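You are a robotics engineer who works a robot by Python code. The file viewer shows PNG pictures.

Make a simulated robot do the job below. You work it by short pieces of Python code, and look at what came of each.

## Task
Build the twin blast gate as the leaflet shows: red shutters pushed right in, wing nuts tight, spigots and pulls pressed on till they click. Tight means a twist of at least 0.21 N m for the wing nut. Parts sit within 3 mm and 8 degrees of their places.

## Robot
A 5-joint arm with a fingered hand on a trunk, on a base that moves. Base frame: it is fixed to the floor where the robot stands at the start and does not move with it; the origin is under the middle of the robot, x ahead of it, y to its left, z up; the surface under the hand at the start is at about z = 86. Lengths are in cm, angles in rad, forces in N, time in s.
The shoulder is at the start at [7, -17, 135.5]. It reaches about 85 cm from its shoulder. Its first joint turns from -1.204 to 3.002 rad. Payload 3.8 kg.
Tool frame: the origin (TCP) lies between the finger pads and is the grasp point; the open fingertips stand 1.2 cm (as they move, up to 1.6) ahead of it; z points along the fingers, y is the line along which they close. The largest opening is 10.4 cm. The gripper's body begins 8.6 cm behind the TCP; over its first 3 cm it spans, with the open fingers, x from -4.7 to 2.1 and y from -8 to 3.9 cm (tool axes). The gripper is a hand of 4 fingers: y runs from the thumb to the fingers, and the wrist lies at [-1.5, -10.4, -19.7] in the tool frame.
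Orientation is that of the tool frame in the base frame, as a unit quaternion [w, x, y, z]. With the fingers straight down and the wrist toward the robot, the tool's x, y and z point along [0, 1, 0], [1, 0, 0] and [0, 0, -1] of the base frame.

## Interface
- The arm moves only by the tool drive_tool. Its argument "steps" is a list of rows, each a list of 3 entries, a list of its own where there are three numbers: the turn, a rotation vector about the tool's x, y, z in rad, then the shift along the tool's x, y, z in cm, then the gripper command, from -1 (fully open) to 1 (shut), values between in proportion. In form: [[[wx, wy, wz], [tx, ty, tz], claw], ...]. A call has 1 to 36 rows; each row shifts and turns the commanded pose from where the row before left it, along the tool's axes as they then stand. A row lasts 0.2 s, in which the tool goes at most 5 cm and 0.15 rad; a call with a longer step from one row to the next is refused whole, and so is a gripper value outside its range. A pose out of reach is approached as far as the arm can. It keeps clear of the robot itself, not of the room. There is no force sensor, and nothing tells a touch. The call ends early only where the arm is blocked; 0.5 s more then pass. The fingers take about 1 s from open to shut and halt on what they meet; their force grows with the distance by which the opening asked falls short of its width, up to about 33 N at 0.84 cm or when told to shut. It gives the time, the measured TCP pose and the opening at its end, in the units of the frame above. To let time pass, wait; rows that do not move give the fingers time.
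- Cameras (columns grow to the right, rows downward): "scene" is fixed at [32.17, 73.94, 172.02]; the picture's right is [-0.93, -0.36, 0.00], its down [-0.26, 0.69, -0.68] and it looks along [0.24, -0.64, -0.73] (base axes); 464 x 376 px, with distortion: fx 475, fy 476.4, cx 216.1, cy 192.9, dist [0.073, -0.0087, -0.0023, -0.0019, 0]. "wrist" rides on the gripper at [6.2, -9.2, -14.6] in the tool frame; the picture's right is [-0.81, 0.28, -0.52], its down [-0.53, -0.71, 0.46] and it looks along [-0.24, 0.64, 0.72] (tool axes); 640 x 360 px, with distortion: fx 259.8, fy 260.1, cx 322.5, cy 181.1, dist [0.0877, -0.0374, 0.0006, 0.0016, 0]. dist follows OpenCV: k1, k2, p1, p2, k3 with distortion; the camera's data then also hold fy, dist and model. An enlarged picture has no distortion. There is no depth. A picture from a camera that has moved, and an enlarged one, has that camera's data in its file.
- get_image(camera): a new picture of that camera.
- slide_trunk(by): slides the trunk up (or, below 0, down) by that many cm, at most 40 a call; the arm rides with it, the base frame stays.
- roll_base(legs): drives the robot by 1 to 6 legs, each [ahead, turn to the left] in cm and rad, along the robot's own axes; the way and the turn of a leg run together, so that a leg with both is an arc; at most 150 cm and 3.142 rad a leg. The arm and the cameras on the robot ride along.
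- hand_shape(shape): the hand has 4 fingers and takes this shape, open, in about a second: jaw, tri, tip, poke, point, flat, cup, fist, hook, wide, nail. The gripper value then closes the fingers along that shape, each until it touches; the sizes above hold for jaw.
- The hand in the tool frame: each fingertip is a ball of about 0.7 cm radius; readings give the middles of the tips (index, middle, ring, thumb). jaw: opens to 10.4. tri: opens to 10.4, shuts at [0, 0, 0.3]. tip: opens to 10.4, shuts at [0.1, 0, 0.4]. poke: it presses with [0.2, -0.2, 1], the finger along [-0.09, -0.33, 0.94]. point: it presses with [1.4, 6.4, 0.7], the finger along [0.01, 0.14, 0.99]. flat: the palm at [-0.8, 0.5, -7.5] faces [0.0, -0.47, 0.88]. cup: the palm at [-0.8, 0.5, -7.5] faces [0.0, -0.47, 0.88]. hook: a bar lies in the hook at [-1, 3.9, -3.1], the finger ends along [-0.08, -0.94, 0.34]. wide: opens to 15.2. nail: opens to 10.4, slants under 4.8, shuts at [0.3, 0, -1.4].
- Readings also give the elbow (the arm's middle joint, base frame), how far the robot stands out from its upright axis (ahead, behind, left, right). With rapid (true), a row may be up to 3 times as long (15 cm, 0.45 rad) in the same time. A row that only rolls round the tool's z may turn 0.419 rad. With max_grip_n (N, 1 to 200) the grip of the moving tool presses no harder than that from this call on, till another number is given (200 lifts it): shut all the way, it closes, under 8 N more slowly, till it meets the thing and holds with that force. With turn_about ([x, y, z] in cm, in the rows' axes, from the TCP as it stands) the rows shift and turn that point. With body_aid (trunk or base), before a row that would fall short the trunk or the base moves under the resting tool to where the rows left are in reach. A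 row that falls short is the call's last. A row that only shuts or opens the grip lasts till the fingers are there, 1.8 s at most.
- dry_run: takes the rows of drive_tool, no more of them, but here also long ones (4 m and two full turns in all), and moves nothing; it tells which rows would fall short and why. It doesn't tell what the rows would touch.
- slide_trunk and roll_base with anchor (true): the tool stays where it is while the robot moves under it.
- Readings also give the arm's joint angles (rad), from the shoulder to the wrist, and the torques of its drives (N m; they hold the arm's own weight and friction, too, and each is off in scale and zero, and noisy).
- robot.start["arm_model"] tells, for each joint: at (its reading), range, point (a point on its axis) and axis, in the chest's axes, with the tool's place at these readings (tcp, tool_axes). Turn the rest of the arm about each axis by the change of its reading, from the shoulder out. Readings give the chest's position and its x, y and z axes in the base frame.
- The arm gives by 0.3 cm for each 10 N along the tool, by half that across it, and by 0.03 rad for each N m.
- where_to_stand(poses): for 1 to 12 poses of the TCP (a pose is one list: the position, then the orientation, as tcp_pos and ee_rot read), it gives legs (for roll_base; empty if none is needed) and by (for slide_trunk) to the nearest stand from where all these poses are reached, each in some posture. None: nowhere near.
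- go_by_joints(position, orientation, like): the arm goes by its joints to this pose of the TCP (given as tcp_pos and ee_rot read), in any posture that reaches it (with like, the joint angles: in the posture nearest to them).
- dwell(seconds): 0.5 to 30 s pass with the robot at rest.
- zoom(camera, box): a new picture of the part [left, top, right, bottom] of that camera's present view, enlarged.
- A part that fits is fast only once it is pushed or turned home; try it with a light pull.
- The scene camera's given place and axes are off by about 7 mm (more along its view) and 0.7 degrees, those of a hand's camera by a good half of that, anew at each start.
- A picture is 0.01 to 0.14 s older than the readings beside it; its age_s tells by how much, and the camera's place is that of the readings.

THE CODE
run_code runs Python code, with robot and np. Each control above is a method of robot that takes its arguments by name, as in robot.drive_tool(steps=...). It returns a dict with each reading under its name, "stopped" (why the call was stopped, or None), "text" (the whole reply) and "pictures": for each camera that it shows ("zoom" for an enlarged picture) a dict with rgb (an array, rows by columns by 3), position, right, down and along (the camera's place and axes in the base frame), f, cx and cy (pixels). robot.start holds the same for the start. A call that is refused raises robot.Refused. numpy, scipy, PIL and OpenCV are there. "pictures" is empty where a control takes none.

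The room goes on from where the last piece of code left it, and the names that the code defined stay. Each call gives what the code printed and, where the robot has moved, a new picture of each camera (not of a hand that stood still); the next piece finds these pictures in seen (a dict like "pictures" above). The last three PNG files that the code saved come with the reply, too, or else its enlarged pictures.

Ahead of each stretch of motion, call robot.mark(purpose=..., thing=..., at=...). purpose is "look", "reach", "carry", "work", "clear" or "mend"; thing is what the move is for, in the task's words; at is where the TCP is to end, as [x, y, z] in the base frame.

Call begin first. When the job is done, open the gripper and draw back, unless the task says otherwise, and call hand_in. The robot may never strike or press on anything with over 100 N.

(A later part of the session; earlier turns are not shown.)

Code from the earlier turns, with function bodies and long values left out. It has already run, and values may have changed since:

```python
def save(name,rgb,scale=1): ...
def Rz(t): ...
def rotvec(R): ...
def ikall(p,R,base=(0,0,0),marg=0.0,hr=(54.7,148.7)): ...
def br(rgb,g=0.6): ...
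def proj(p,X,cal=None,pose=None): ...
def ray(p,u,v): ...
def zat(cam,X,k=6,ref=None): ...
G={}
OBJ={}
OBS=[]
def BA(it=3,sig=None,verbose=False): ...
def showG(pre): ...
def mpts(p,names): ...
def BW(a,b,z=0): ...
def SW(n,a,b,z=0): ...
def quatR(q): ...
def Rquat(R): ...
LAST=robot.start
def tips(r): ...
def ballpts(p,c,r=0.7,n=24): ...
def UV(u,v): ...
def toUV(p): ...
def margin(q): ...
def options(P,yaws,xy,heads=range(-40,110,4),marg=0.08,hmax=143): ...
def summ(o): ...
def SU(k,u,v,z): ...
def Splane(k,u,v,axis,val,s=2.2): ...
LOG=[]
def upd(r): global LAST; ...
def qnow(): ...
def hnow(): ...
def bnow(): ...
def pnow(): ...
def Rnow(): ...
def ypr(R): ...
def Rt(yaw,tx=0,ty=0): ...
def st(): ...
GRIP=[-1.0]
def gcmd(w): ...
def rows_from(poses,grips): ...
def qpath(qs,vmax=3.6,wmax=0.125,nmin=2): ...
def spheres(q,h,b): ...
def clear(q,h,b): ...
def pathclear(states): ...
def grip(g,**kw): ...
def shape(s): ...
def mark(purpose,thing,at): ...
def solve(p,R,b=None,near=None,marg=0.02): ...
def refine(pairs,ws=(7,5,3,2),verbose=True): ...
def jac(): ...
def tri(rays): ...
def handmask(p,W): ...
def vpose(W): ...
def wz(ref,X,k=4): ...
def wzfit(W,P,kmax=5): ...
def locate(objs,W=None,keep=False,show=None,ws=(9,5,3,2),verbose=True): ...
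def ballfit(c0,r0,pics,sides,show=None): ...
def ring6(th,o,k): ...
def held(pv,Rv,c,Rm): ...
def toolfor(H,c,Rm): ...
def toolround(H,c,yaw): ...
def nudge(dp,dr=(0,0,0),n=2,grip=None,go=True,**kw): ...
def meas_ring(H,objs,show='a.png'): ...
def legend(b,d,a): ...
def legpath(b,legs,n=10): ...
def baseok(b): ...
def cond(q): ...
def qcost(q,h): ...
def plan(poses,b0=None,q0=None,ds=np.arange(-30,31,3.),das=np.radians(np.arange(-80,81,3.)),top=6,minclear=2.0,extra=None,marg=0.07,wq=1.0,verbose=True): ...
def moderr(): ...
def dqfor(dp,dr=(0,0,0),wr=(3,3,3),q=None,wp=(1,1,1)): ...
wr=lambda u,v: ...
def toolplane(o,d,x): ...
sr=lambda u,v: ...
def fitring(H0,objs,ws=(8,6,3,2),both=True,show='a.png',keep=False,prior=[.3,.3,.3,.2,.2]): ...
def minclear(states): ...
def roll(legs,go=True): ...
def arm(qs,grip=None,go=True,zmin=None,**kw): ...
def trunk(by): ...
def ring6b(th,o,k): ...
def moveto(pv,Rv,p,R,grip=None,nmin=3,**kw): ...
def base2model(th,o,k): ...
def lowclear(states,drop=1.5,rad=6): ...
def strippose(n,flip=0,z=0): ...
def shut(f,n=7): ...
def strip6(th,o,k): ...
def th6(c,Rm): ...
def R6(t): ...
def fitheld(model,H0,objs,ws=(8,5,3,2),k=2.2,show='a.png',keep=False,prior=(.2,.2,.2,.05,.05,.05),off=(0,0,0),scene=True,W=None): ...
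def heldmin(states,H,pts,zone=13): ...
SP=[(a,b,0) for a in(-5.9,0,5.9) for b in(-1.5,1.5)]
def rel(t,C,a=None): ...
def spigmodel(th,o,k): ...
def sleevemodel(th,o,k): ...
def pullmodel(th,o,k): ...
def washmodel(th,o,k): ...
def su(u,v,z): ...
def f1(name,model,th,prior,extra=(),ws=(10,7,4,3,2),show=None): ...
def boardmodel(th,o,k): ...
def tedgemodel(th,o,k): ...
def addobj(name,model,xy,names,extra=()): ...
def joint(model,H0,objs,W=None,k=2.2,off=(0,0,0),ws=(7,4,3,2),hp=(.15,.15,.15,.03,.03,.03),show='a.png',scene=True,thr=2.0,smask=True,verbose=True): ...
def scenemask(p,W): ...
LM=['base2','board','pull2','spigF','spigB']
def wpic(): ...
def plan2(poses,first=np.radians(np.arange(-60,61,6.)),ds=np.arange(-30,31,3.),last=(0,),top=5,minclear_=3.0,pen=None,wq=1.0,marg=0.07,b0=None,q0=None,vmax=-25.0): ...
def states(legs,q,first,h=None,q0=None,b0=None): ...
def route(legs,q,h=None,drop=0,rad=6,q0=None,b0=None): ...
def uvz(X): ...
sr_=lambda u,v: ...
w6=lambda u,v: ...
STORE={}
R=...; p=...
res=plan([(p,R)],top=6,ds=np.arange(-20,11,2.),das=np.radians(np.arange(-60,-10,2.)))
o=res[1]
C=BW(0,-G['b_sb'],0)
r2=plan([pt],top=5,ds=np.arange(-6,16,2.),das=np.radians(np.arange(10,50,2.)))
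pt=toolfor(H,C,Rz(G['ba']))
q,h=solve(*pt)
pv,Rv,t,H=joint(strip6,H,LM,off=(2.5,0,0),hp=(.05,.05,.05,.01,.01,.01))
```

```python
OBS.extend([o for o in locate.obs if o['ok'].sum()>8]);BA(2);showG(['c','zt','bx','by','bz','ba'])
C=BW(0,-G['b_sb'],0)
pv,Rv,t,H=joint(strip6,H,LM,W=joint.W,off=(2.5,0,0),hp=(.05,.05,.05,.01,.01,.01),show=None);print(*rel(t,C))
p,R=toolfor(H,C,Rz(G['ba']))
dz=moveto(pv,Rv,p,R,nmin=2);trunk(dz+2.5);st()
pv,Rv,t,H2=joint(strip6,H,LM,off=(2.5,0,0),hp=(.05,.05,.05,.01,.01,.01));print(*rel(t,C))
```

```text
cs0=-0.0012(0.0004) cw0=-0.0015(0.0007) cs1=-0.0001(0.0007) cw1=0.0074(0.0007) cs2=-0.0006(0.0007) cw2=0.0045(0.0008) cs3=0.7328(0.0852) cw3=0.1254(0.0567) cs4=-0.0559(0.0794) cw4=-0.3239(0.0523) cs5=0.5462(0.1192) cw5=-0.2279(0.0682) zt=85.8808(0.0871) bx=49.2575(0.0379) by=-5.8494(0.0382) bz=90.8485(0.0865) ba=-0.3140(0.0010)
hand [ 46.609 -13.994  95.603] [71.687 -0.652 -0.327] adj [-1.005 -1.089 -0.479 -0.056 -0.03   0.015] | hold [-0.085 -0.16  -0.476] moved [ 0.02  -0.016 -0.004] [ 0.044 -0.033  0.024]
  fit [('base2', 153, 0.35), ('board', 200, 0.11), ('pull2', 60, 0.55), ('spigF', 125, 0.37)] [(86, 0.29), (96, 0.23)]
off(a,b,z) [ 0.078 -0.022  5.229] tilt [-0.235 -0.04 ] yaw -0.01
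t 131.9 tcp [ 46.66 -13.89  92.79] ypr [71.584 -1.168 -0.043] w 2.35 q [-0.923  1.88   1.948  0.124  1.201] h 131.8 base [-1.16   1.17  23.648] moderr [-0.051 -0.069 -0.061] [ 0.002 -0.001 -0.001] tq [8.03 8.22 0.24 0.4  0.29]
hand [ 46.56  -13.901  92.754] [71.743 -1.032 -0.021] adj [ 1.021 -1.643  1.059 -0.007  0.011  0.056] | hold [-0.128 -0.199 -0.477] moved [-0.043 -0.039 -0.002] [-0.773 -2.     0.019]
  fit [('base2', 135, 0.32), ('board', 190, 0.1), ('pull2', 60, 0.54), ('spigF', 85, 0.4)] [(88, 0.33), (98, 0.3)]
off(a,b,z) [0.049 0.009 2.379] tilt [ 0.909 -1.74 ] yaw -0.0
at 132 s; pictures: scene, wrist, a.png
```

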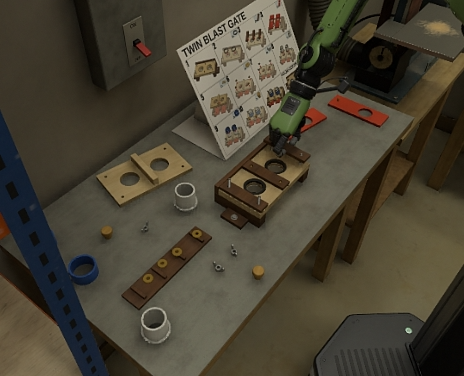

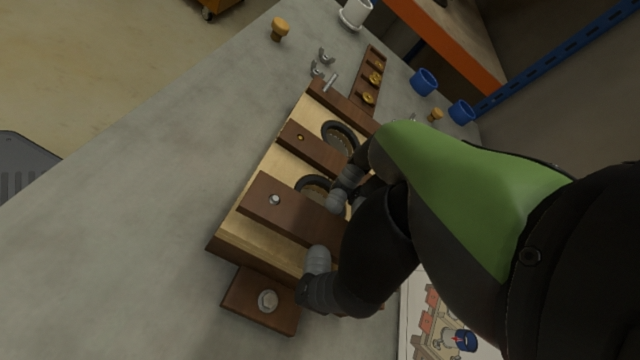

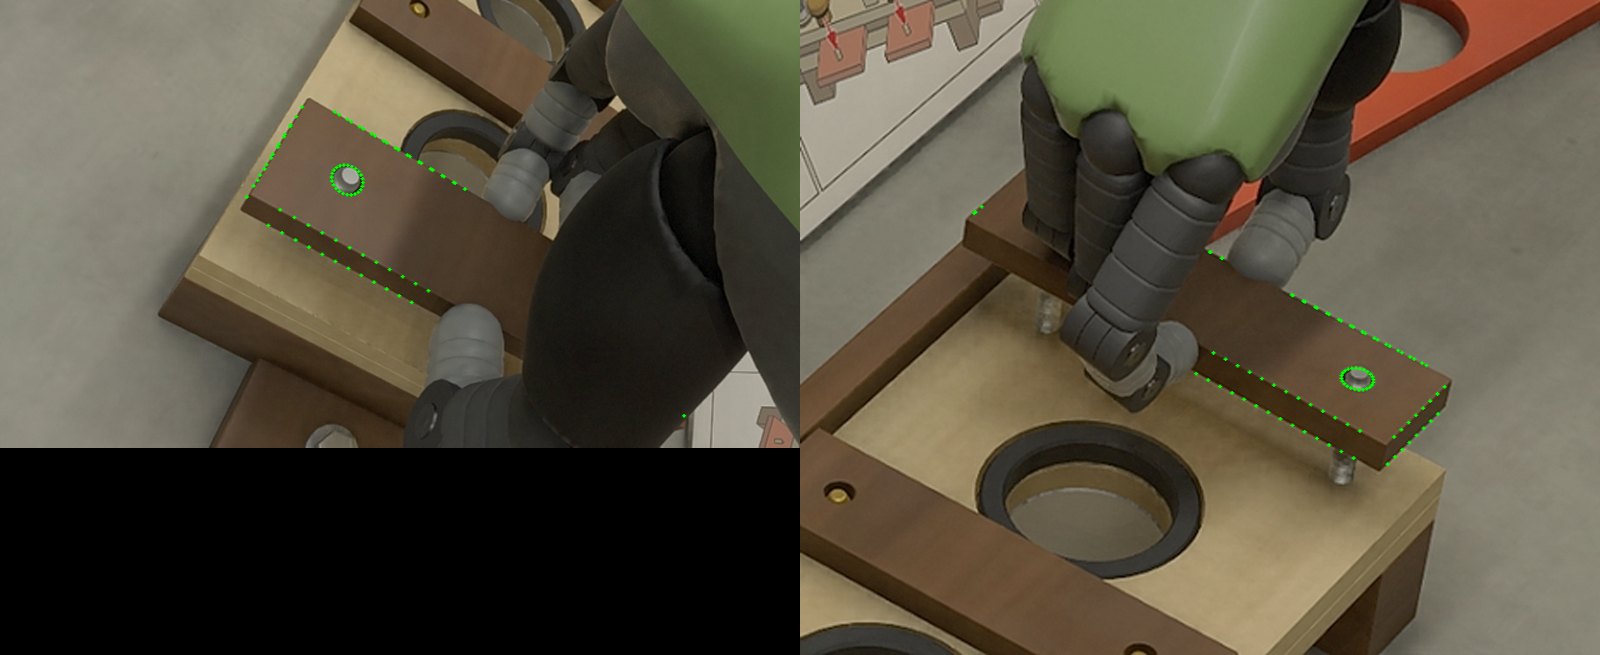

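```python
import inspect
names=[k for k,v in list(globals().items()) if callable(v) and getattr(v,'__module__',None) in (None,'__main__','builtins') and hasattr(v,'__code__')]
print(len(names))
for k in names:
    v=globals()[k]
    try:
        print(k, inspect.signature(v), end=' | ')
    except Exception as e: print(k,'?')
print()
print(st())
print({k:(round(v,3) if isinstance(v,(int,float)) else v) for k,v in G.items()})
```

```text
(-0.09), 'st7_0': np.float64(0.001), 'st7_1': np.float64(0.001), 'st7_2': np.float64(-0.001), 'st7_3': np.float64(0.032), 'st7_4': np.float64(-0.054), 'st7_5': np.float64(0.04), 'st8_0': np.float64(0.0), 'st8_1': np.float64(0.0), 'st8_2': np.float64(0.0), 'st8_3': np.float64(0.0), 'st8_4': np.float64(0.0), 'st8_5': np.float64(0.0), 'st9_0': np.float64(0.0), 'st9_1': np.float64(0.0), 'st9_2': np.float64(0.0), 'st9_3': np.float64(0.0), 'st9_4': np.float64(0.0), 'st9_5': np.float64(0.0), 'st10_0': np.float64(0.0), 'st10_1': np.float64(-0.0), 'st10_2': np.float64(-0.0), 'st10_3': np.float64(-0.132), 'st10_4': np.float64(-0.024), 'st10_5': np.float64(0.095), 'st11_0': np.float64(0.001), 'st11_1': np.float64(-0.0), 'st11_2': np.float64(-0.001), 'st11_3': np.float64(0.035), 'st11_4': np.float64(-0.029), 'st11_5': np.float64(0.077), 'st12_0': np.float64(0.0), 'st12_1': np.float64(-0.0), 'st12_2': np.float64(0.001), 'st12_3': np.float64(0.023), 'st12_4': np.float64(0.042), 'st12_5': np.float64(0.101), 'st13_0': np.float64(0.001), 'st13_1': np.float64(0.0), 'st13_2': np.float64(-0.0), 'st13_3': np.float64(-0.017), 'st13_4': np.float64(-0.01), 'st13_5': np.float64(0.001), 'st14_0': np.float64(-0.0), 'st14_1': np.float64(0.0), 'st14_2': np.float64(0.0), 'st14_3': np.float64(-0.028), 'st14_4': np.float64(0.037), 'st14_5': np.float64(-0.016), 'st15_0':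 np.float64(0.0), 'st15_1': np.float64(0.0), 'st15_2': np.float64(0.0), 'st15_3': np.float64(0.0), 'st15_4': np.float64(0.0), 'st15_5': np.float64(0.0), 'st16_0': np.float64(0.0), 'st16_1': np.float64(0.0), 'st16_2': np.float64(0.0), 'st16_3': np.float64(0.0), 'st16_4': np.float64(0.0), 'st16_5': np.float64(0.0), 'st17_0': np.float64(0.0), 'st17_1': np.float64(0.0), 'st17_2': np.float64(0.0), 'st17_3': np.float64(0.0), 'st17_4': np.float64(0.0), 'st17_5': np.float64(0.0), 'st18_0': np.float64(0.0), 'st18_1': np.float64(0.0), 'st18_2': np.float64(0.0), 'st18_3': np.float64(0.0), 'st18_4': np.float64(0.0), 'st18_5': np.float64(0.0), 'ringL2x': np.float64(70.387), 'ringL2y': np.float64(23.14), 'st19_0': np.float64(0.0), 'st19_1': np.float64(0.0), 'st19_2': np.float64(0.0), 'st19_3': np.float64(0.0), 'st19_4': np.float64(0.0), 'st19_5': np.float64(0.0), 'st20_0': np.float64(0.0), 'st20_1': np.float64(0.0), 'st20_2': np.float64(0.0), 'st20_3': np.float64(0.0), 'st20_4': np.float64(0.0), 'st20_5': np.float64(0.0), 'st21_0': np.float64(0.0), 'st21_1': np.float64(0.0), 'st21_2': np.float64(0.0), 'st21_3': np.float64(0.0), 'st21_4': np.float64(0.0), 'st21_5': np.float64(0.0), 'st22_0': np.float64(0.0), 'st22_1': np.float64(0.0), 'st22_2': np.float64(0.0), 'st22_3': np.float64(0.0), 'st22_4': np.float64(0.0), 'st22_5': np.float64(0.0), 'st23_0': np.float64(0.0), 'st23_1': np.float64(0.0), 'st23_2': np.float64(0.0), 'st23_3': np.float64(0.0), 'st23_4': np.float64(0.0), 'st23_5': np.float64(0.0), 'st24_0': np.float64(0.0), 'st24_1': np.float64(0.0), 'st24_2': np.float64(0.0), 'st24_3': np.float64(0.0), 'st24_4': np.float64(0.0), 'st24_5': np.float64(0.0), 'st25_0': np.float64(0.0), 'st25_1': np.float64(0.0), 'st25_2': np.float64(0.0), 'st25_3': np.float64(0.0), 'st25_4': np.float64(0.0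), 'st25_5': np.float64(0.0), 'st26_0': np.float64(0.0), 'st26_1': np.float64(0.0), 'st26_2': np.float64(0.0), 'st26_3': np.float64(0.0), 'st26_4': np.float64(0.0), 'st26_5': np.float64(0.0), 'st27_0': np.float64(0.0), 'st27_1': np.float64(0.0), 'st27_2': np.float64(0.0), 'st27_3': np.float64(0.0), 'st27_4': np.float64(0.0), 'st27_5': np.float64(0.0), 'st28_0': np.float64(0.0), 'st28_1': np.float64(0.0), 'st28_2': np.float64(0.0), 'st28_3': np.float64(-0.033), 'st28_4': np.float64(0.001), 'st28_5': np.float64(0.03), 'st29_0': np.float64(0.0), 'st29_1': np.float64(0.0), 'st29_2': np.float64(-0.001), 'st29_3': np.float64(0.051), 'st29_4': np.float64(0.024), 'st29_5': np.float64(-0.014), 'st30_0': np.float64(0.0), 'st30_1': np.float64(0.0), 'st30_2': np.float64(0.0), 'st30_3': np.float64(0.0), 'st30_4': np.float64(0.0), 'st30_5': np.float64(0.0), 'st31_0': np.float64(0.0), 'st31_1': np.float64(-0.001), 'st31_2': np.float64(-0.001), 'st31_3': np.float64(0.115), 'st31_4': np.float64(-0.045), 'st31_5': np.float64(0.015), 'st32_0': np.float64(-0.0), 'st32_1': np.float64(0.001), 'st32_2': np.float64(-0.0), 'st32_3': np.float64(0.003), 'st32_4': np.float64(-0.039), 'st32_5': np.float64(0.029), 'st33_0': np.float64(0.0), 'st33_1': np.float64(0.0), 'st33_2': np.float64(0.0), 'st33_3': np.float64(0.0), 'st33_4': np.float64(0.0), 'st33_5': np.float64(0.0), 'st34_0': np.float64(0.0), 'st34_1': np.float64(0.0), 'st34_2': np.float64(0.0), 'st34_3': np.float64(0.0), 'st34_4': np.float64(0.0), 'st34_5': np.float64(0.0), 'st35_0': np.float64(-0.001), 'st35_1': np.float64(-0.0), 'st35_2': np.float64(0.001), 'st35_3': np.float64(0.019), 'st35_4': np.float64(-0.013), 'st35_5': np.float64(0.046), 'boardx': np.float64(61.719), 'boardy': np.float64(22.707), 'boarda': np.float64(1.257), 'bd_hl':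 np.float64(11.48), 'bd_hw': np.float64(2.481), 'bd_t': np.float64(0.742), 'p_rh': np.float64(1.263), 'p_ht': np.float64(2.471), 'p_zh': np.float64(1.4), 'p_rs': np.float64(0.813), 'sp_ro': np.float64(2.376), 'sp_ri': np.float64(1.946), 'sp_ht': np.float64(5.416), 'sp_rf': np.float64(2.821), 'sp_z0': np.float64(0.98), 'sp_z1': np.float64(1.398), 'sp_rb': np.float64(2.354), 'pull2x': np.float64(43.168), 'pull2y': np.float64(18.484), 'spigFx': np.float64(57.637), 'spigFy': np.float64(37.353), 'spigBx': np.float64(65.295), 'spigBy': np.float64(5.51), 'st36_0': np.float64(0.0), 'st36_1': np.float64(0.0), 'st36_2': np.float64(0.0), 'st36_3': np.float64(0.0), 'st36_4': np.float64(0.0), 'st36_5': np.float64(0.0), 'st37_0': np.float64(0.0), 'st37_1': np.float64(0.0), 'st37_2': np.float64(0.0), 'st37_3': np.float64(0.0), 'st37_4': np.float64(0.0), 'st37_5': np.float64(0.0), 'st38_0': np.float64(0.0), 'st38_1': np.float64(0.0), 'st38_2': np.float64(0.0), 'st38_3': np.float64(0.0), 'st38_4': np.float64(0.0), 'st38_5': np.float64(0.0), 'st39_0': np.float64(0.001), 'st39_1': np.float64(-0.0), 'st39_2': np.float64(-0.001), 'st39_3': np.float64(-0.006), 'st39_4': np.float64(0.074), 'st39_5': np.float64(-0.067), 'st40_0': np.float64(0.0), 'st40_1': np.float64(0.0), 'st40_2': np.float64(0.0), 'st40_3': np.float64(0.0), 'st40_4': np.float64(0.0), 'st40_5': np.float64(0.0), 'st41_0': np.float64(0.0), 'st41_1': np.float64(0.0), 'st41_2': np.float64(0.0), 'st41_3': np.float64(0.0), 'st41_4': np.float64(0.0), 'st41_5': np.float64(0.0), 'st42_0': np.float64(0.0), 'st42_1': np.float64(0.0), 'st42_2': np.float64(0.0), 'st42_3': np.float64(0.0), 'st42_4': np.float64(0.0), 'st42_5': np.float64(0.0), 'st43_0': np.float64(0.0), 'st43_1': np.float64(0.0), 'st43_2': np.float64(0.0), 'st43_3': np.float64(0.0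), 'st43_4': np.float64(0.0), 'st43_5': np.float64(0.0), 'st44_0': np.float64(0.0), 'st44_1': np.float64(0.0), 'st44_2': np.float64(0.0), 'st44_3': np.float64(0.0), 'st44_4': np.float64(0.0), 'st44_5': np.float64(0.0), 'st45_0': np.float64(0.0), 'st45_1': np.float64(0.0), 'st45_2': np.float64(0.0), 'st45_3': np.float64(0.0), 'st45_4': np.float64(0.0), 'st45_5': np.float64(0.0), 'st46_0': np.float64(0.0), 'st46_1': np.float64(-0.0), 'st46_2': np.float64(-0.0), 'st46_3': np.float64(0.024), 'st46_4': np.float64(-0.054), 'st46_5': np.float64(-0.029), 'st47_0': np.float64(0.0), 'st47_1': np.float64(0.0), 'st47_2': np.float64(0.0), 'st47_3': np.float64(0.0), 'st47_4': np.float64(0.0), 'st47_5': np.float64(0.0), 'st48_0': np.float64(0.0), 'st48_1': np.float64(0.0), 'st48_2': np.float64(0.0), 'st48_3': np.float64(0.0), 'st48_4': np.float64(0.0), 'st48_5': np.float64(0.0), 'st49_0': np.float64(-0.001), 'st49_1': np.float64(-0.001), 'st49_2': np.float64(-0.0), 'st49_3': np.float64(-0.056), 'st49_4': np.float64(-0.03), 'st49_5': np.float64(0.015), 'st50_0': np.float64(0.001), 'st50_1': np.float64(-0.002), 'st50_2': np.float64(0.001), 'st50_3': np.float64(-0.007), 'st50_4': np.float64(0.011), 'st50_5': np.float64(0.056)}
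at 132 s; pictures: none, as the robot has not moved
```

```python
s=''
for k in names:
    v=globals()[k]
    try:
        sg=inspect.signature(v)
        s+=k+'('+','.join(p if sg.parameters[p].default is inspect._empty else p+'='+(repr(sg.parameters[p].default)[:10]) for p in sg.parameters)+') '
    except Exception as e: pass
print(len(s)); print(s[:7000])
```

```text
3318
zm(cam,box) save(name,rgb,scale=1) ray(p,u,v) onz(p,u,v,z) S(k,u,v,z,s=2.2) rod(a,t) Rz(t) fk_chest(q,full=False) fk(q,h,base,full=False) rotvec(R) ik(p,R,base,q0=None,h0=135.5,it=40) Rdown(yaw) sang(u,v,ax) wrapto(q,lo) ikall(p,R,base=(0, 0, 0),marg=0.0,hr=(54.7, 148) reachmap(Rf,yaws,name,z=88) dr(steps,k) br(rgb,g=0.6) campose(p,cal=None) proj(p,X,cal=None,pose=None) pic(cam) zat(cam,X,k=6,ref=None) circ(c,r,n=48,a0=0,a1=6.28318530,Rm=None) seg(a,b,n=20,m=0.06) sil(c,r,z0,z1,o,n=10,Rm=None) arc(c,r,o,side,n=24,half=80,Rm=None) cat(L) edges(p,P,T,w,thr=2.0) fit(model,th,pics,ws=(8, 5, 3, ,prior=None,show=None,thr=2.0,verbose=True) overlay(name,pics,Ps=None,s=None,g=0.7,cols=2) AF(th) basemodel(th,o,k) ringmodel(th,o,k) boxedges(c,R,hl,hw,t,o,n=16) stripmodel(th,o,k) shutmodel(th,o,k) par(n,v,s) gv(names) setcal() picnames(p) posefrom(p,v) _cp(p,cal=None) newstop(name,sr=0.002,sp=0.06) addobs(p,name,w=3,thr=2.0) reobs(w,sel=None) obres(ob,v) BA(it=3,sig=None,verbose=False) showG(pre) mpts(p,names) wz(ref,X,k=4) BW(a,b,z=0) SW(n,a,b,z=0) quatR(q) Rquat(R) tips(r) ballpts(p,c,r=0.7,n=24) UV(u,v) toUV(p) margin(q) options(P,yaws,xy,heads=range(-40,,marg=0.08,hmax=143) summ(o) SU(k,u,v,z) Splane(k,u,v,axis,val,s=2.2) upd(r) qnow() hnow() bnow() pnow() Rnow() ypr(R) Rt(yaw,tx=0,ty=0) st() gcmd(w) rows_from(poses,grips) qpath(qs,vmax=3.6,wmax=0.125,nmin=2) spheres(q,h,b) clear(q,h,b) pathclear(states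) arm(qs,grip=None,go=True,zmin=None,kw) trunk(by) grip(g,kw) shape(s) roll(legs,go=True) mark(purpose,thing,at) solve(p,R,b=None,near=None,marg=0.02) wpic() refine(pairs,ws=(7, 5, 3, ,verbose=True) jac() vpose(W) tri(rays) handmask(p,W) wzfit(W,P,kmax=5) locate(objs,W=None,keep=False,show=None,ws=(9, 5, 3, ,verbose=True) ballfit(c0,r0,pics,sides,show=None) ring6(th,o,k) held(pv,Rv,c,Rm) toolfor(H,c,Rm) toolround(H,c,yaw) nudge(dp,dr=(0, 0, 0),n=2,grip=None,go=True,kw) meas_ring(H,objs,show='a.png') legend(b,d,a) legpath(b,legs,n=10) baseok(b) cond(q) qcost(q,h) plan(poses,b0=None,q0=None,ds=array([-30,das=array([-1.,top=6,minclear=2.0,extra=None,marg=0.07,wq=1.0,verbose=True) moderr() dqfor(dp,dr=(0, 0, 0),wr=(3, 3, 3),q=None,wp=(1, 1, 1)) _dt(given) wr(u,v) sr(u,v) toolplane(o,d,x) fitring(H0,objs,ws=(8, 6, 3, ,both=True,show='a.png',keep=False,prior=[0.3, 0.3,) minclear(states) _arm(qs,grip=None,go=True,vmax=3.6,wmax=0.125,q0=None,nmin=2,kw) ring6b(th,o,k) moveto(pv,Rv,p,R,grip=None,nmin=3,kw) base2model(th,o,k) lowclear(states,drop=1.5,rad=6) route(legs,q,h=None,drop=0,rad=6,q0=None,b0=None) strippose(n,flip=0,z=0) shut(f,n=7) strip6(th,o,k) th6(c,Rm) R6(t) fitheld(model,H0,objs,ws=(8, 5, 3, ,k=2.2,show='a.png',keep=False,prior=(0.2, 0.2,,off=(0, 0, 0),scene=True,W=None) heldmin(states,H,pts,zone=13) states(legs,q,first,h=None,q0=None,b0=None) rel(t,C,a=None) spigmodel(th,o,k) sleevemodel(th,o,k) pullmodel(th,o,k) washmodel(th,o,k) su(u,v,z) f1(name,model,th,prior,extra=(),ws=(10, 7, 4,,show=None) boardmodel(th,o,k) tedgemodel(th,o,k) addobj(name,model,xy,names,extra=()) joint(model,H0,objs,W=None,k=2.2,off=(0, 0, 0),ws=(7, 4, 3, ,hp=(0.15, 0.1,show='a.png',scene=True,thr=2.0,smask=True,verbose=True) scenemask(p,W) plan2(poses,first=array([-1.,ds=array([-30,last=(0,),top=5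,minclear_=3.0,pen=None,wq=1.0,marg=0.07,b0=None,q0=None,vmax=-25.0) uvz(X) sr_(u,v) w6(u,v)
at 132 s; pictures: none, as the robot has not moved
```

```python
import re
print({k:round(float(v),3) for k,v in G.items() if not re.match(r'st\d+_',k) and np.isscalar(v)})
st()
print(list(OBJ.keys()), list(STORE.keys()))
```

```text
{'cs0': -0.001, 'cw0': -0.001, 'cs1': -0.0, 'cw1': 0.007, 'cs2': -0.001, 'cw2': 0.004, 'cs3': 0.733, 'cw3': 0.125, 'cs4': -0.056, 'cw4': -0.324, 'cs5': 0.546, 'cw5': -0.228, 'zt': 85.881, 'bx': 49.258, 'by': -5.849, 'bz': 90.849, 'ba': -0.314, 'b_sa': 4.2, 'b_sb': 8.707, 'b_hb': 4.354, 'b_rr': 2.694, 'b_pl': 10.509, 'b_pw': 6.005, 'b_rs': 0.293, 'b_hs': 3.3, 'b_ri': 1.979, 'b_dz': 0.788, 'b_rp': 0.291, 'r_ro': 2.611, 'r_ri': 2.001, 'r_t': 0.734, 'ringRx': 33.242, 'ringRy': -23.517, 'ringLx': 70.492, 'ringLy': 23.28, 's_hl': 5.885, 's_hw': 1.459, 's_t': 0.864, 's_rh': 0.37, 'stripRx': 33.316, 'stripRy': -34.797, 'stripRa': -0.367, 'stripFx': 48.368, 'stripFy': 32.188, 'stripFa': 1.177, 'stripLx': 86.421, 'stripLy': 14.497, 'stripLa': -0.143, 'h_hl': 8.239, 'h_hw': 2.793, 'h_t': 0.751, 'h_ha': 2.255, 'h_rh': 2.007, 'h_pa': -6.56, 'shutAx': 47.288, 'shutAy': -33.319, 'shutAa': -2.104, 'shutBx': 33.137, 'shutBy': -45.295, 'shutBa': 2.828, 'ringR2x': 34.7, 'ringR2y': -30.111, 'ringL2x': 70.387, 'ringL2y': 23.14, 'boardx': 61.719, 'boardy': 22.707, 'boarda': 1.257, 'bd_hl': 11.48, 'bd_hw': 2.481, 'bd_t': 0.742, 'p_rh': 1.263, 'p_ht': 2.471, 'p_zh': 1.4, 'p_rs': 0.813, 'sp_ro': 2.376, 'sp_ri': 1.946, 'sp_ht': 5.416, 'sp_rf': 2.821, 'sp_z0': 0.98, 'sp_z1': 1.398, 'sp_rb': 2.354, 'pull2x': 43.168, 'pull2y': 18.484, 'spigFx': 57.637, 'spigFy': 37.353, 'spigBx': 65.295, 'spigBy': 5.51}
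t 131.9 tcp [ 46.66 -13.89  92.79] ypr [71.584 -1.168 -0.043] w 2.35 q [-0.923  1.88   1.948  0.124  1.201] h 131.8 base [-1.16   1.17  23.648] moderr [-0.051 -0.069 -0.061] [ 0.002 -0.001 -0.001] tq [8.03 8.22 0.24 0.4  0.29]
['base', 'ringR', 'ringL', 'stripR', 'stripF', 'stripL', 'shutA', 'shutB', 'ringR2', 'ringL2', 'base2', 'board', 'pull2', 'spigF', 'spigB'] ['slv1', 'slv2', 'pull1', 'nut1', 'w3', 'w4', 'cover', 'slv1S', 'pull1S', 'nut1S', 'nut2S', 'nut3S', 'coverS', 'w1S', 'w3S']
at 132 s; pictures: none, as the robot has not moved
```

```python
mark('carry','right spacer strip',pnow()+[0,0,-2.3])
r=trunk(-2.3);st()
W=wpic();save('a.png',br(W['rgb']),2)
z=zat('scene',BW(0,-G['b_sb'],0.5),5);save('b.png',br(z['rgb']),2)
```

```text
t 132.9 tcp [ 46.65 -13.92  90.56] ypr [71.584 -1.168 -0.043] w 2.35 q [-0.923  1.88   1.946  0.127  1.199] h 129.6 base [-1.34   1.12  23.648] moderr [ 0.089 -0.018 -0.092] [ 0.002 -0.    -0.003] tq [7.62 7.2  0.13 0.23 0.19]
at 133 s; pictures: scene, wrist, a.png, b.png
```

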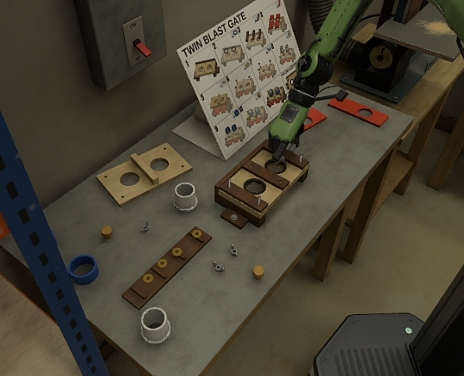

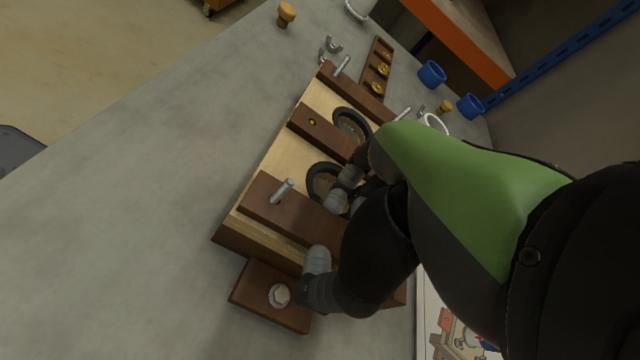

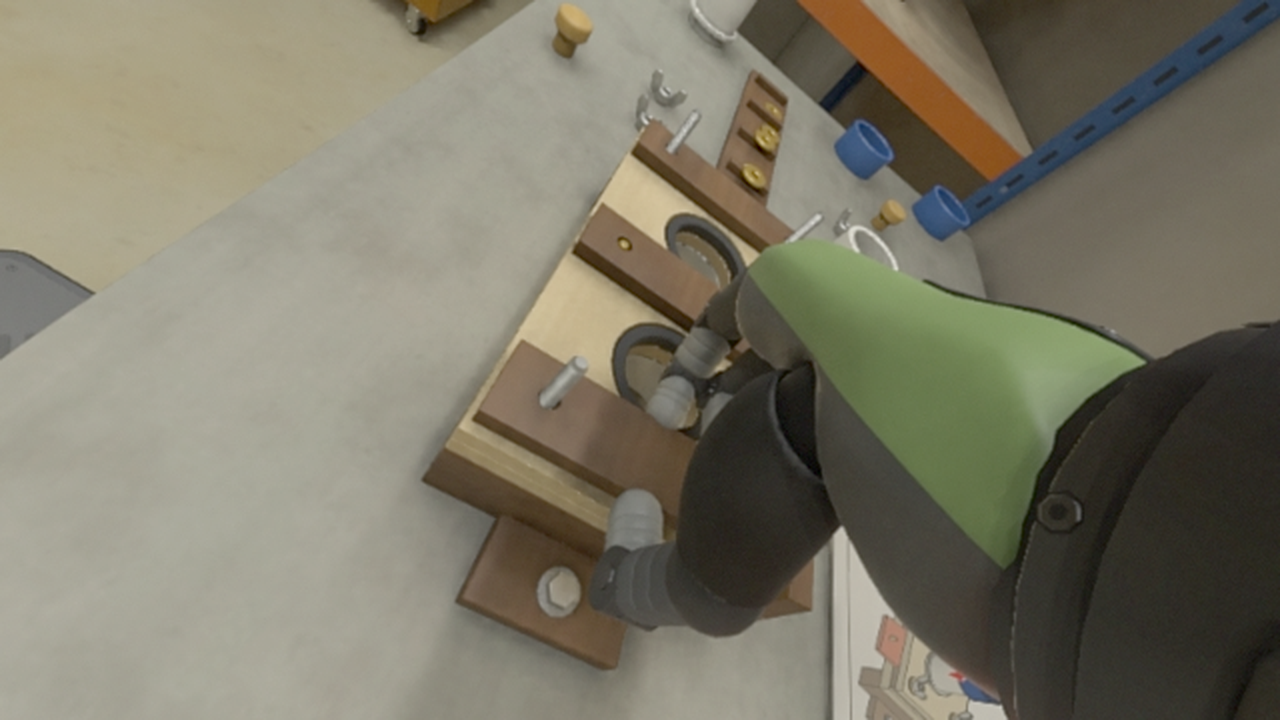

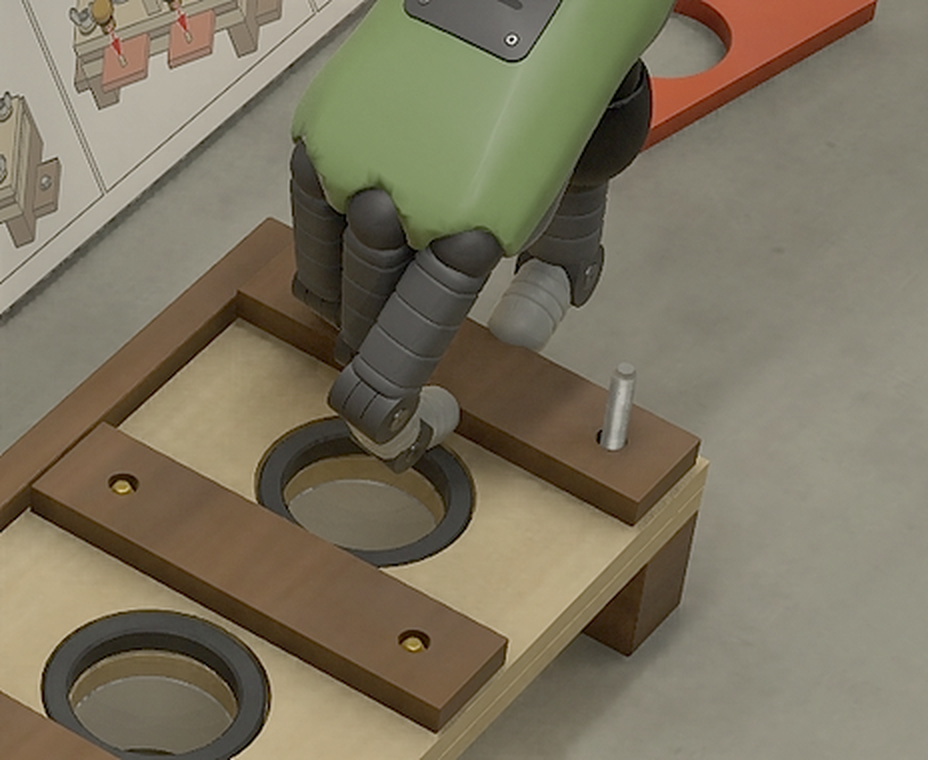

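```python
print(LAST['fingertips'], LAST.keys())
try: print(np.round(tips(LAST),2))
except Exception as e: print(e)
pv,Rv,t,H=joint(strip6,H,['base2','board','pull2'],show='a.png')
print(rel(t,C),pv,ypr(Rv))
z=zat('scene',pnow()+[0,0,3],6);save('b.png',br(z['rgb']),2)
```

```text
[[0.3, 1.84, -1.44], [-0.88, -0.21, -5.96], [-2.48, -0.44, -6.46], [0.24, -2.1, -1.37]] dict_keys(['stopped', 'text', 'time_s', 'tcp_pos', 'ee_rot', 'grip_width', 'shape', 'fingertips', 'joint angles', 'joint torques', 'elbow', 'trunk travel left (down, up)', 'robot x, y, heading', 'stands out', 'chest position', 'chest axes', 'pictures'])
[[ 46.94 -12.11  92.04]
 [ 47.38 -14.51  96.52]
 [ 48.82 -15.24  97.01]
 [ 45.75 -15.86  91.89]]
hand [ 46.569 -13.93   90.595] [71.704 -0.965  0.053] adj [-0.602 -1.819 -1.606  0.092 -0.079  0.007] | hold [-0.132 -0.163 -0.435] moved [-0.047 -0.004  0.041] [-1.019 -1.482 -0.127]
  fit [('base2', 173, 0.32), ('board', 177, 0.25), ('pull2', 59, 0.57)] [(83, 0.23), (94, 0.22)]
('off(a,b,z)', array([0.071, 0.02 , 0.178]), 'tilt', array([ 1.091, -1.149]), 'yaw', np.float64(0.11)) [ 46.569 -13.93   90.595] [71.704 -0.965  0.053]
at 133 s; pictures: a.png, b.png
```

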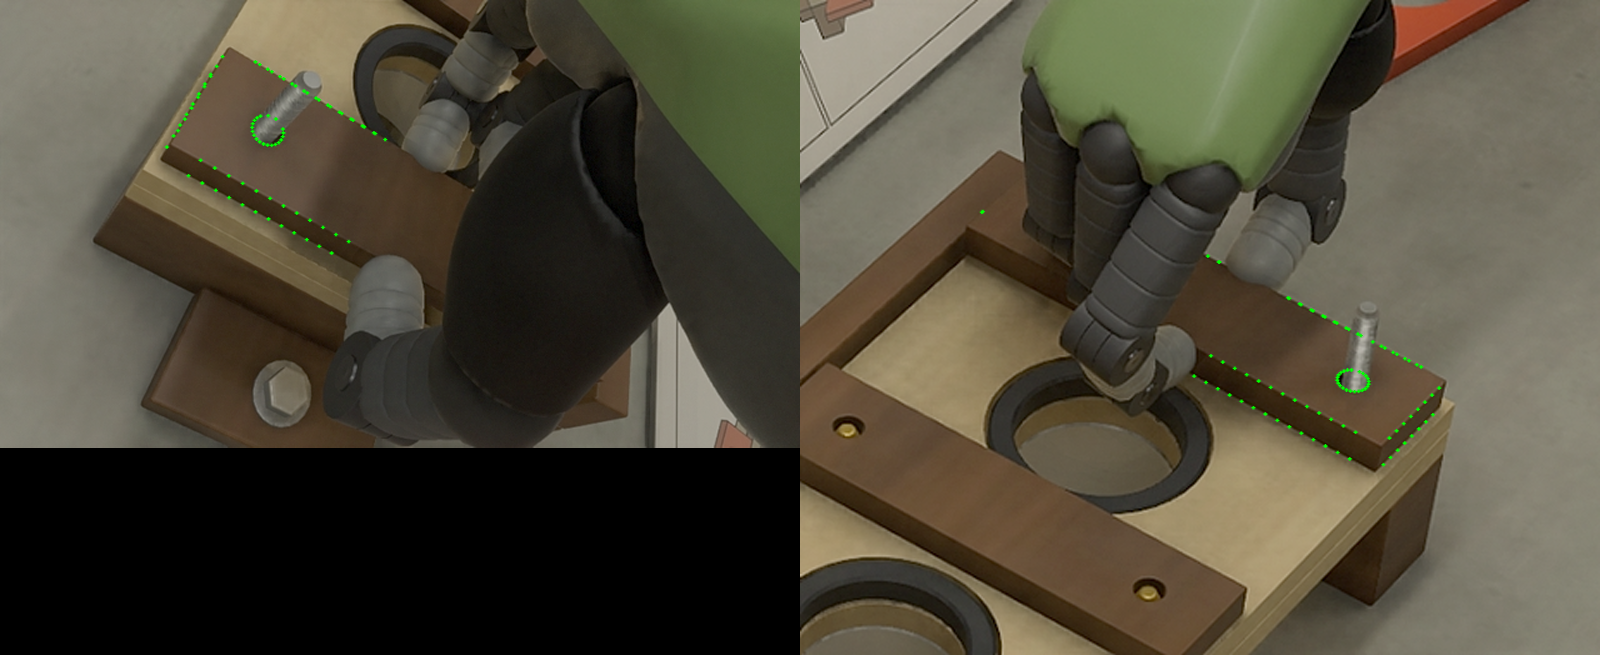

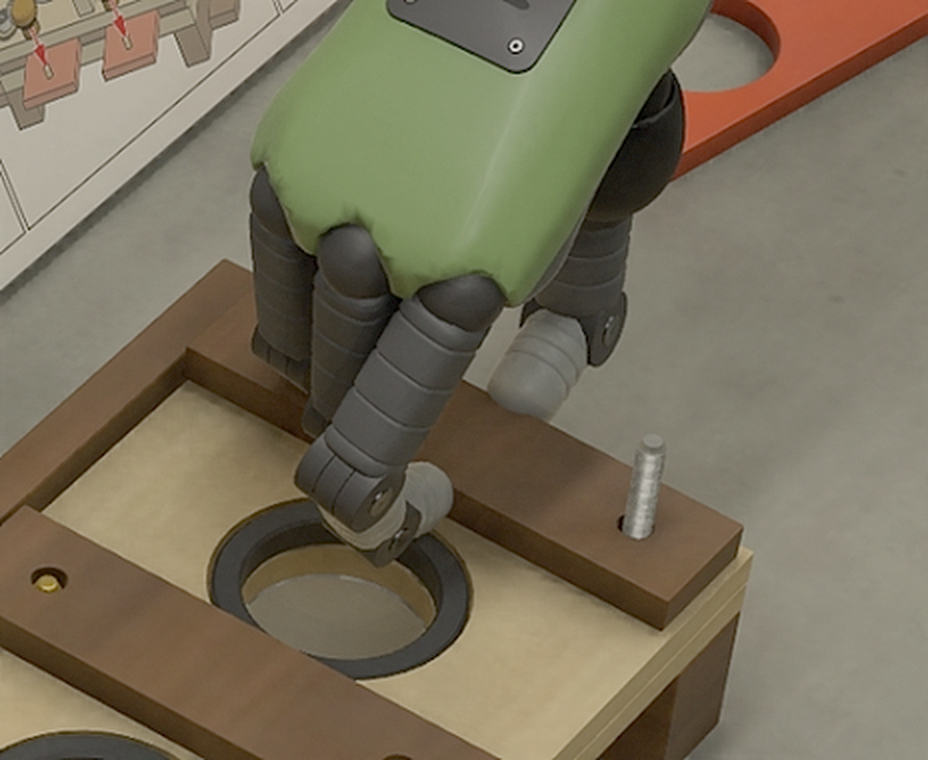

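```python
print(type(LOG),len(LOG), LOG[-1].keys() if isinstance(LOG[-1],dict) else LOG[-1])
seenw=set()
for r in LOG:
    if isinstance(r,dict) and r.get('shape')=='nail':
        w=round(r['grip_width'],1)
        if w not in seenw:
            seenw.add(w)
rows=sorted({round(r['grip_width'],1):r['fingertips'] for r in LOG if isinstance(r,dict) and r.get('shape')=='nail'}.items())
for w,f in rows: print(w,f[0],f[3])
print(gcmd(4.1),gcmd(5.9),GRIP)
for n in('shutA','shutB'):
    print(n,[toUV(SW(n,a,b)).round(1) for a,b in((-8.24,0),(8.24,0),(-4.7,0))])
```

```text
<class 'list'> 84 dict_keys(['stopped', 'time_s', 'tcp_pos', 'ee_rot', 'grip_width', 'shape', 'fingertips', 'joint angles', 'joint torques', 'elbow', 'trunk travel left (down, up)', 'robot x, y, heading', 'stands out', 'chest position', 'chest axes'])
1.8 [0.4, 1.56, -1.44] [0.34, -1.69, -1.5]
2.3 [0.3, 1.82, -1.27] [0.33, -2.1, -1.6]
2.4 [0.3, 1.84, -1.44] [0.24, -2.1, -1.37]
2.5 [0.29, 1.9, -1.43] [0.18, -2.11, -1.53]
4.1 [0.14, 2.85, -1.42] [0.21, -2.82, -1.49]
4.2 [0.14, 2.85, -1.42] [0.21, -2.82, -1.49]
5.0 [0.07, 2.95, -1.38] [0.06, -2.96, -1.24]
5.1 [0.09, 2.97, -1.24] [0.11, -2.96, -1.28]
5.3 [-0.07, 3.12, -0.91] [0.06, -2.96, -1.28]
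5.5 [0.01, 3.2, -0.86] [-0.03, -3.09, -1.03]
5.7 [0.0, 3.55, -0.72] [-0.01, -3.64, -0.79]
5.9 [0.06, 3.63, -0.63] [-0.04, -3.74, -0.69]
9.8 [0.23, 5.63, 0.31] [0.02, -5.77, 0.21]
0.21153846153846168 -0.13461538461538458 [1.0]
shutA [array([-7.2, 25.4]), array([-23.3,  21.8]), array([-10.7,  24.6])]
shutB [array([-31.,  22.]), array([-31.1,   5.6]), array([-31. ,  18.5])]
at 133 s; pictures: none, as the robot has not moved
```

```python
GA=-4.95
pA=SW('shutA',GA,0,0);pA[2]=G['zt']-0.2;yA=np.degrees(G['shutAa'])+90
print(pA,yA)
res=plan2([(pA,Rt(yA))],first=np.radians(np.arange(-72,31,6.)),top=6)
print('same base',[(q.round(2),round(h,1)) for q,h in ikall(pA,Rt(yA),bnow(),marg=0.05)])
pL=BW(-7.2,G['b_hb'],-0.2);yP=np.degrees(G['ba'])+90
print('place L from now',[(q.round(2),round(h,1),np.round(cond(q),1)) for q,h in ikall(pL,Rt(yP),bnow(),marg=0.05)])
pB=SW('shutB',GA,0,0);pB[2]=G['zt']-0.2;yB=np.degrees(G['shutBa'])+90-360
print(pB,yB)
resB=plan2([(pB,Rt(yB))],first=np.radians(np.arange(-120,31,6.)),top=6)
```

```text
[ 49.802 -29.055  85.681] -30.527706257280713
same base [(array([-0.29,  0.63,  1.46, -0.86,  1.23]), np.float64(145.1))]
place L from now [(array([-0.47,  2.44,  2.34,  0.  ,  1.87]), np.float64(110.6), array([ 3.2, 11.2]))]
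[ 37.846 -46.82   85.681] -107.94244528444833
c 5.16 [(0, -24), (6, 0)] pose 0 [-108.    0.    0.] [-0.106  0.614  1.627 -1.724  1.881] h 137.4 uv [  4. -28.] hd -0 cond [1.2 4.8] clear 9.6 leaflet
c 5.26 [(0, -18), (-3, 0)] pose 0 [-108.    0.    0.] [ 0.086  0.618  1.382 -1.696  1.855] h 137.0 uv [  1. -36.] hd 6 cond [1.4 4.8] clear 9.6 leaflet
c 5.59 [(0, -24), (3, 0)] pose 0 [-108.    0.    0.] [-0.008  0.622  1.641 -1.817  1.824] h 134.0 uv [  3. -30.] hd -0 cond [1.3 5.1] clear 9.6 leaflet
c 5.81 [(0, -18)] pose 0 [-108.    0.    0.] [ 0.003  0.605  1.352 -1.597  1.905] h 140.7 uv [  2. -33.] hd 6 cond [1.1 4.7] clear 9.6 leaflet
c 6.42 [(0, -12), (-9, 0)] pose 0 [-108.    0.    0.] [ 0.19   0.623  1.153 -1.612  1.881] h 138.6 uv [ -2. -41.] hd 12 cond [1.5 4.6] clear 9.6 leaflet
c 7.01 [(0, -6), (-15, 0)] pose 0 [-108.    0.    0.] [ 0.293  0.636  0.959 -1.561  1.906] h 138.9 uv [ -6. -46.] hd 18 cond [1.6 4.5] clear 9.6 leaflet
at 133 s; pictures: none, as the robot has not moved
```

```python
for y in (yA,yA+180):
    print('yaw',y)
    res=plan2([(pA,Rt(y))],first=np.radians(np.arange(-72,61,6.)),top=4,minclear_=-5)
print('place L');res=plan2([(pL,Rt(yP)),(pL,Rt(yP-180))],first=np.radians(np.arange(-72,61,6.)),top=5)
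pR=BW(-7.2,-G['b_hb'],-0.2)
print('place R');res=plan2([(pR,Rt(yP)),(pR,Rt(yP-180))],first=np.radians(np.arange(-72,61,6.)),top=5)
print(toUV(BW(0,0)),toUV(bnow()))
```

```text
yaw -30.527706257280713
c 6.32 [(0, -18), (9, 0)] pose 0 [-31.   0.   0.] [-0.291  0.516  1.932 -1.165  0.904] h 136.4 uv [  6. -25.] hd 6 cond [1.8 6.1] clear 0.6 leaflet
c 6.71 [(0, -18), (6, 0)] pose 0 [-31.   0.   0.] [-0.19   0.474  1.854 -1.175  0.84 ] h 136.5 uv [  5. -28.] hd 6 cond [2.  6.4] clear 0.6 leaflet
c 6.72 [(0, -6), (9, 0)] pose 0 [-31.   0.   0.] [-0.541  0.754  1.813 -0.957  1.345] h 140.3 uv [  8. -26.] hd 18 cond [1.3 7. ] clear 0.6 leaflet
c 6.89 [(0, -6), (-15, 0)] pose 0 [-31.   0.   0.] [ 0.292  0.471  1.267 -1.112  0.807] h 135.6 uv [ -6. -46.] hd 18 cond [1.8 6.7] clear 0.6 leaflet
yaw 149.47229374271927
place L
c 1.31 [(0, 18)] pose 0 [72.  0.  0.] [-0.956  1.689  2.178 -0.296  1.257] h 131.8 uv [  2. -33.] hd 42 cond [0.7 4. ] clear 20.3 leaflet
c 1.38 [(0, 12)] pose 0 [72.  0.  0.] [-0.887  1.918  2.255 -0.295  1.412] h 127.2 uv [  2. -33.] hd 36 cond [0.8 4.4] clear 20.3 leaflet
c 1.67 [(0, 18), (-3, 0)] pose 0 [72.  0.  0.] [-0.916  1.811  2.16  -0.271  1.385] h 129.7 uv [ -0. -35.] hd 42 cond [0.7 4. ] clear 20.3 leaflet
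c 1.80 [(0, 18), (-6, 0)] pose 0 [72.  0.  0.] [-0.875  1.927  2.131 -0.229  1.509] h 127.5 uv [ -3. -36.] hd 42 cond [0.8 3.9] clear 20.3 leaflet
c 1.85 [(0, 24), (-6, 0)] pose 0 [72.  0.  0.] [-0.932  1.716  2.08  -0.256  1.374] h 131.8 uv [ -3. -36.] hd 48 cond [0.7 3.7] clear 20.3 leaflet
place R
c 0.69 [] pose 0 [72.  0.  0.] [-0.893  1.97   2.249 -0.168  1.289] h 126.8 uv [  2. -33.] hd 24 cond [0.9 4.2] clear 19.1 leaflet
c 1.28 [(3, 0)] pose 0 [72.  0.  0.] [-0.954  1.863  2.278 -0.219  1.168] h 129.0 uv [  4. -31.] hd 24 cond [0.9 4.2] clear 19.1 leaflet
c 1.34 [(-3, 0)] pose 0 [72.  0.  0.] [-0.827  2.072  2.21  -0.101  1.407] h 124.3 uv [  0. -36.] hd 24 cond [0.9 4.3] clear 19.1 leaflet
c 1.35 [(0, 6), (-3, 0)] pose 0 [72.  0.  0.] [-0.928  1.864  2.154 -0.146  1.264] h 129.4 uv [  0. -35.] hd 30 cond [0.7 3.7] clear 19.1 leaflet
c 1.52 [(0, 12), (-6, 0)] pose 0 [72.  0.  0.] [-0.948  1.772  2.075 -0.131  1.255] h 131.4 uv [ -2. -37.] hd 36 cond [0.7 3.5] clear 19.1 leaflet
[11.449 16.949] [  2.441 -33.325]
at 133 s; pictures: none, as the robot has not moved
```

```python
X=np.r_[UV(-6,30)[:2],G['zt']]
z=zat('scene',X,4);Z1=z
def uvp(u,v,zz=0): return np.r_[UV(u,v)[:2],G['zt']+zz]
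im=br(z['rgb']).copy();import cv2
im=cv2.resize(im,None,fx=3,fy=3,interpolation=cv2.INTER_CUBIC)
for v in(29,30,31,32):
    for u in np.arange(-20,11,2.):
        q=np.array(proj(z,uvp(u,v))).ravel()*3+1
        cv2.circle(im,(int(q[0]),int(q[1])),2,(0,255,0) if v!=31 else (255,0,255),-1)
save('a.png',im)
```

```text
at 133 s; pictures: a.png
```

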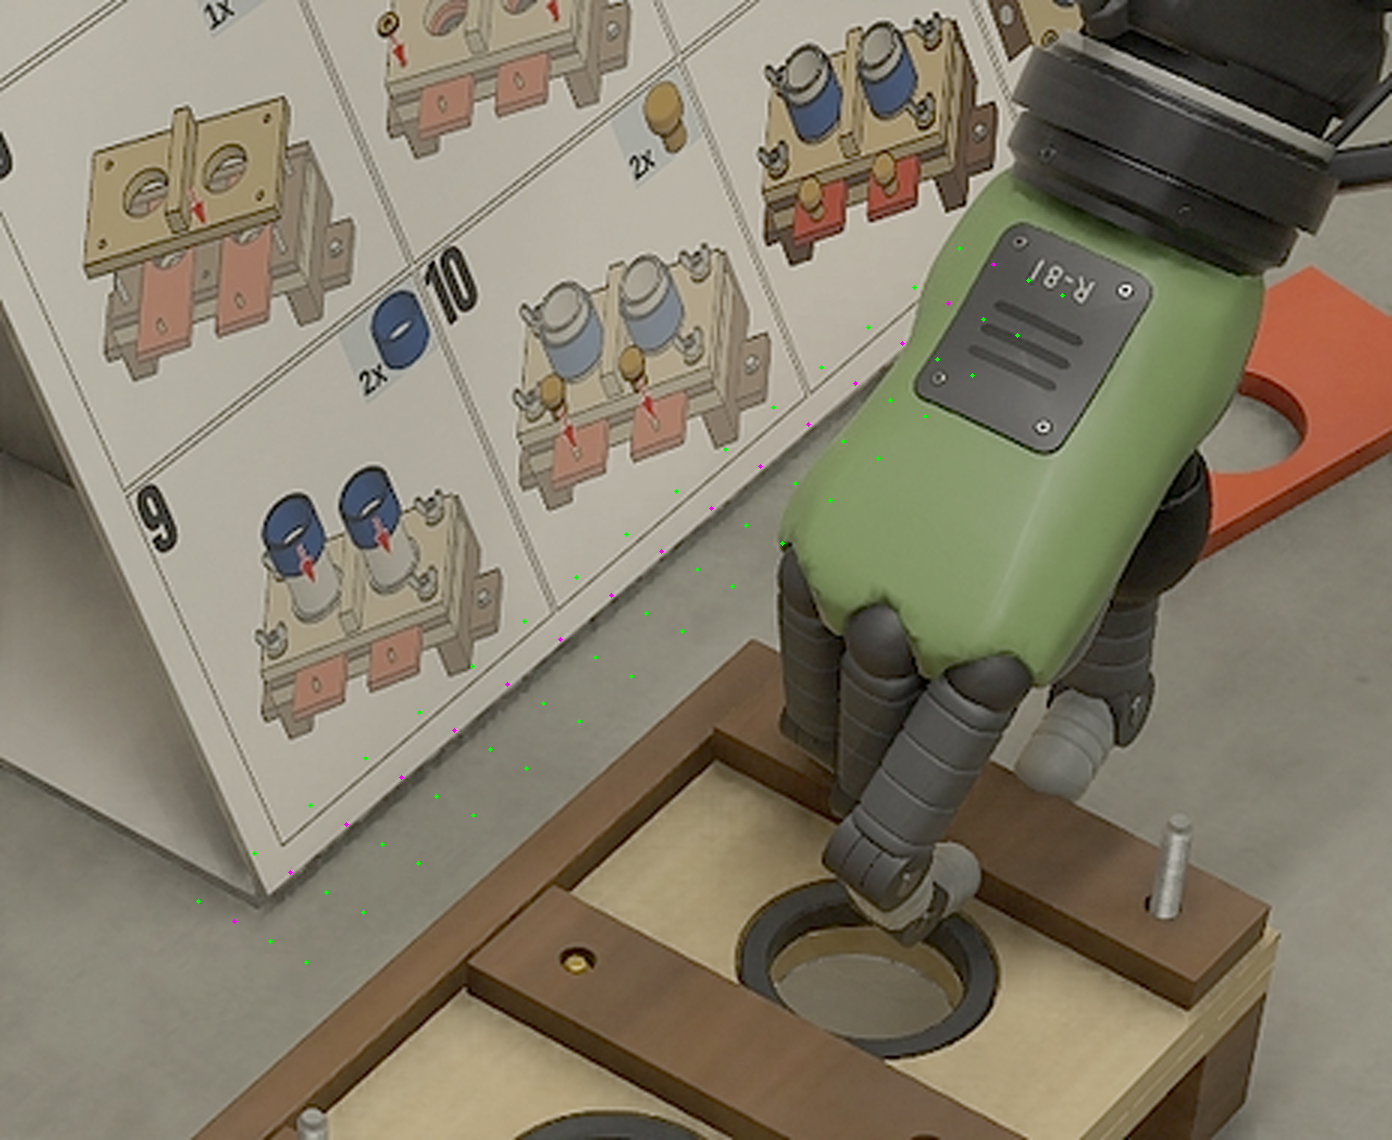

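```python
def tplane(p,u,v,x,pv_=None,Rv_=None):
    pv_=pv if pv_ is None else pv_;Rv_=Rv if Rv_ is None else Rv_
    o,d=ray(p,u,v);o=Rv_.T@(o-pv_);d=Rv_.T@d;s=(x-o[0])/d[0];return (o+s*d).round(2)
f=lambda u,v,x:tplane(Z1,(u-1)/3,(v-1)/3,x)
print('PIP screw',f(907,878,1.15),'DIP screw',f(933,912,1.0),'PIP outer',f(824,858,-0.4),f(880,910,1.1),'DIP low',f(915,942,1.0),'tip',f(948,872,0.3))
print('thumb screw',f(1137,710,1.1),'thumb tip',f(1050,765,0.25),'thumb low',f(1125,745,1.1))
print('MCP',f(985,690,0.6))
```

```text
PIP screw [ 1.15  5.23 -4.08] DIP screw [ 1.    3.69 -1.99] PIP outer [-0.4   5.86 -4.15] [ 1.1   6.05 -3.77] DIP low [ 1.    4.25 -1.58] tip [ 0.3   2.   -1.49]
thumb screw [ 1.1  -3.6  -2.56] thumb tip [ 0.25 -1.8  -1.79] thumb low [ 1.1  -3.33 -1.78]
MCP [ 0.6   2.16 -6.6 ]
at 133 s; pictures: none, as the robot has not moved
```

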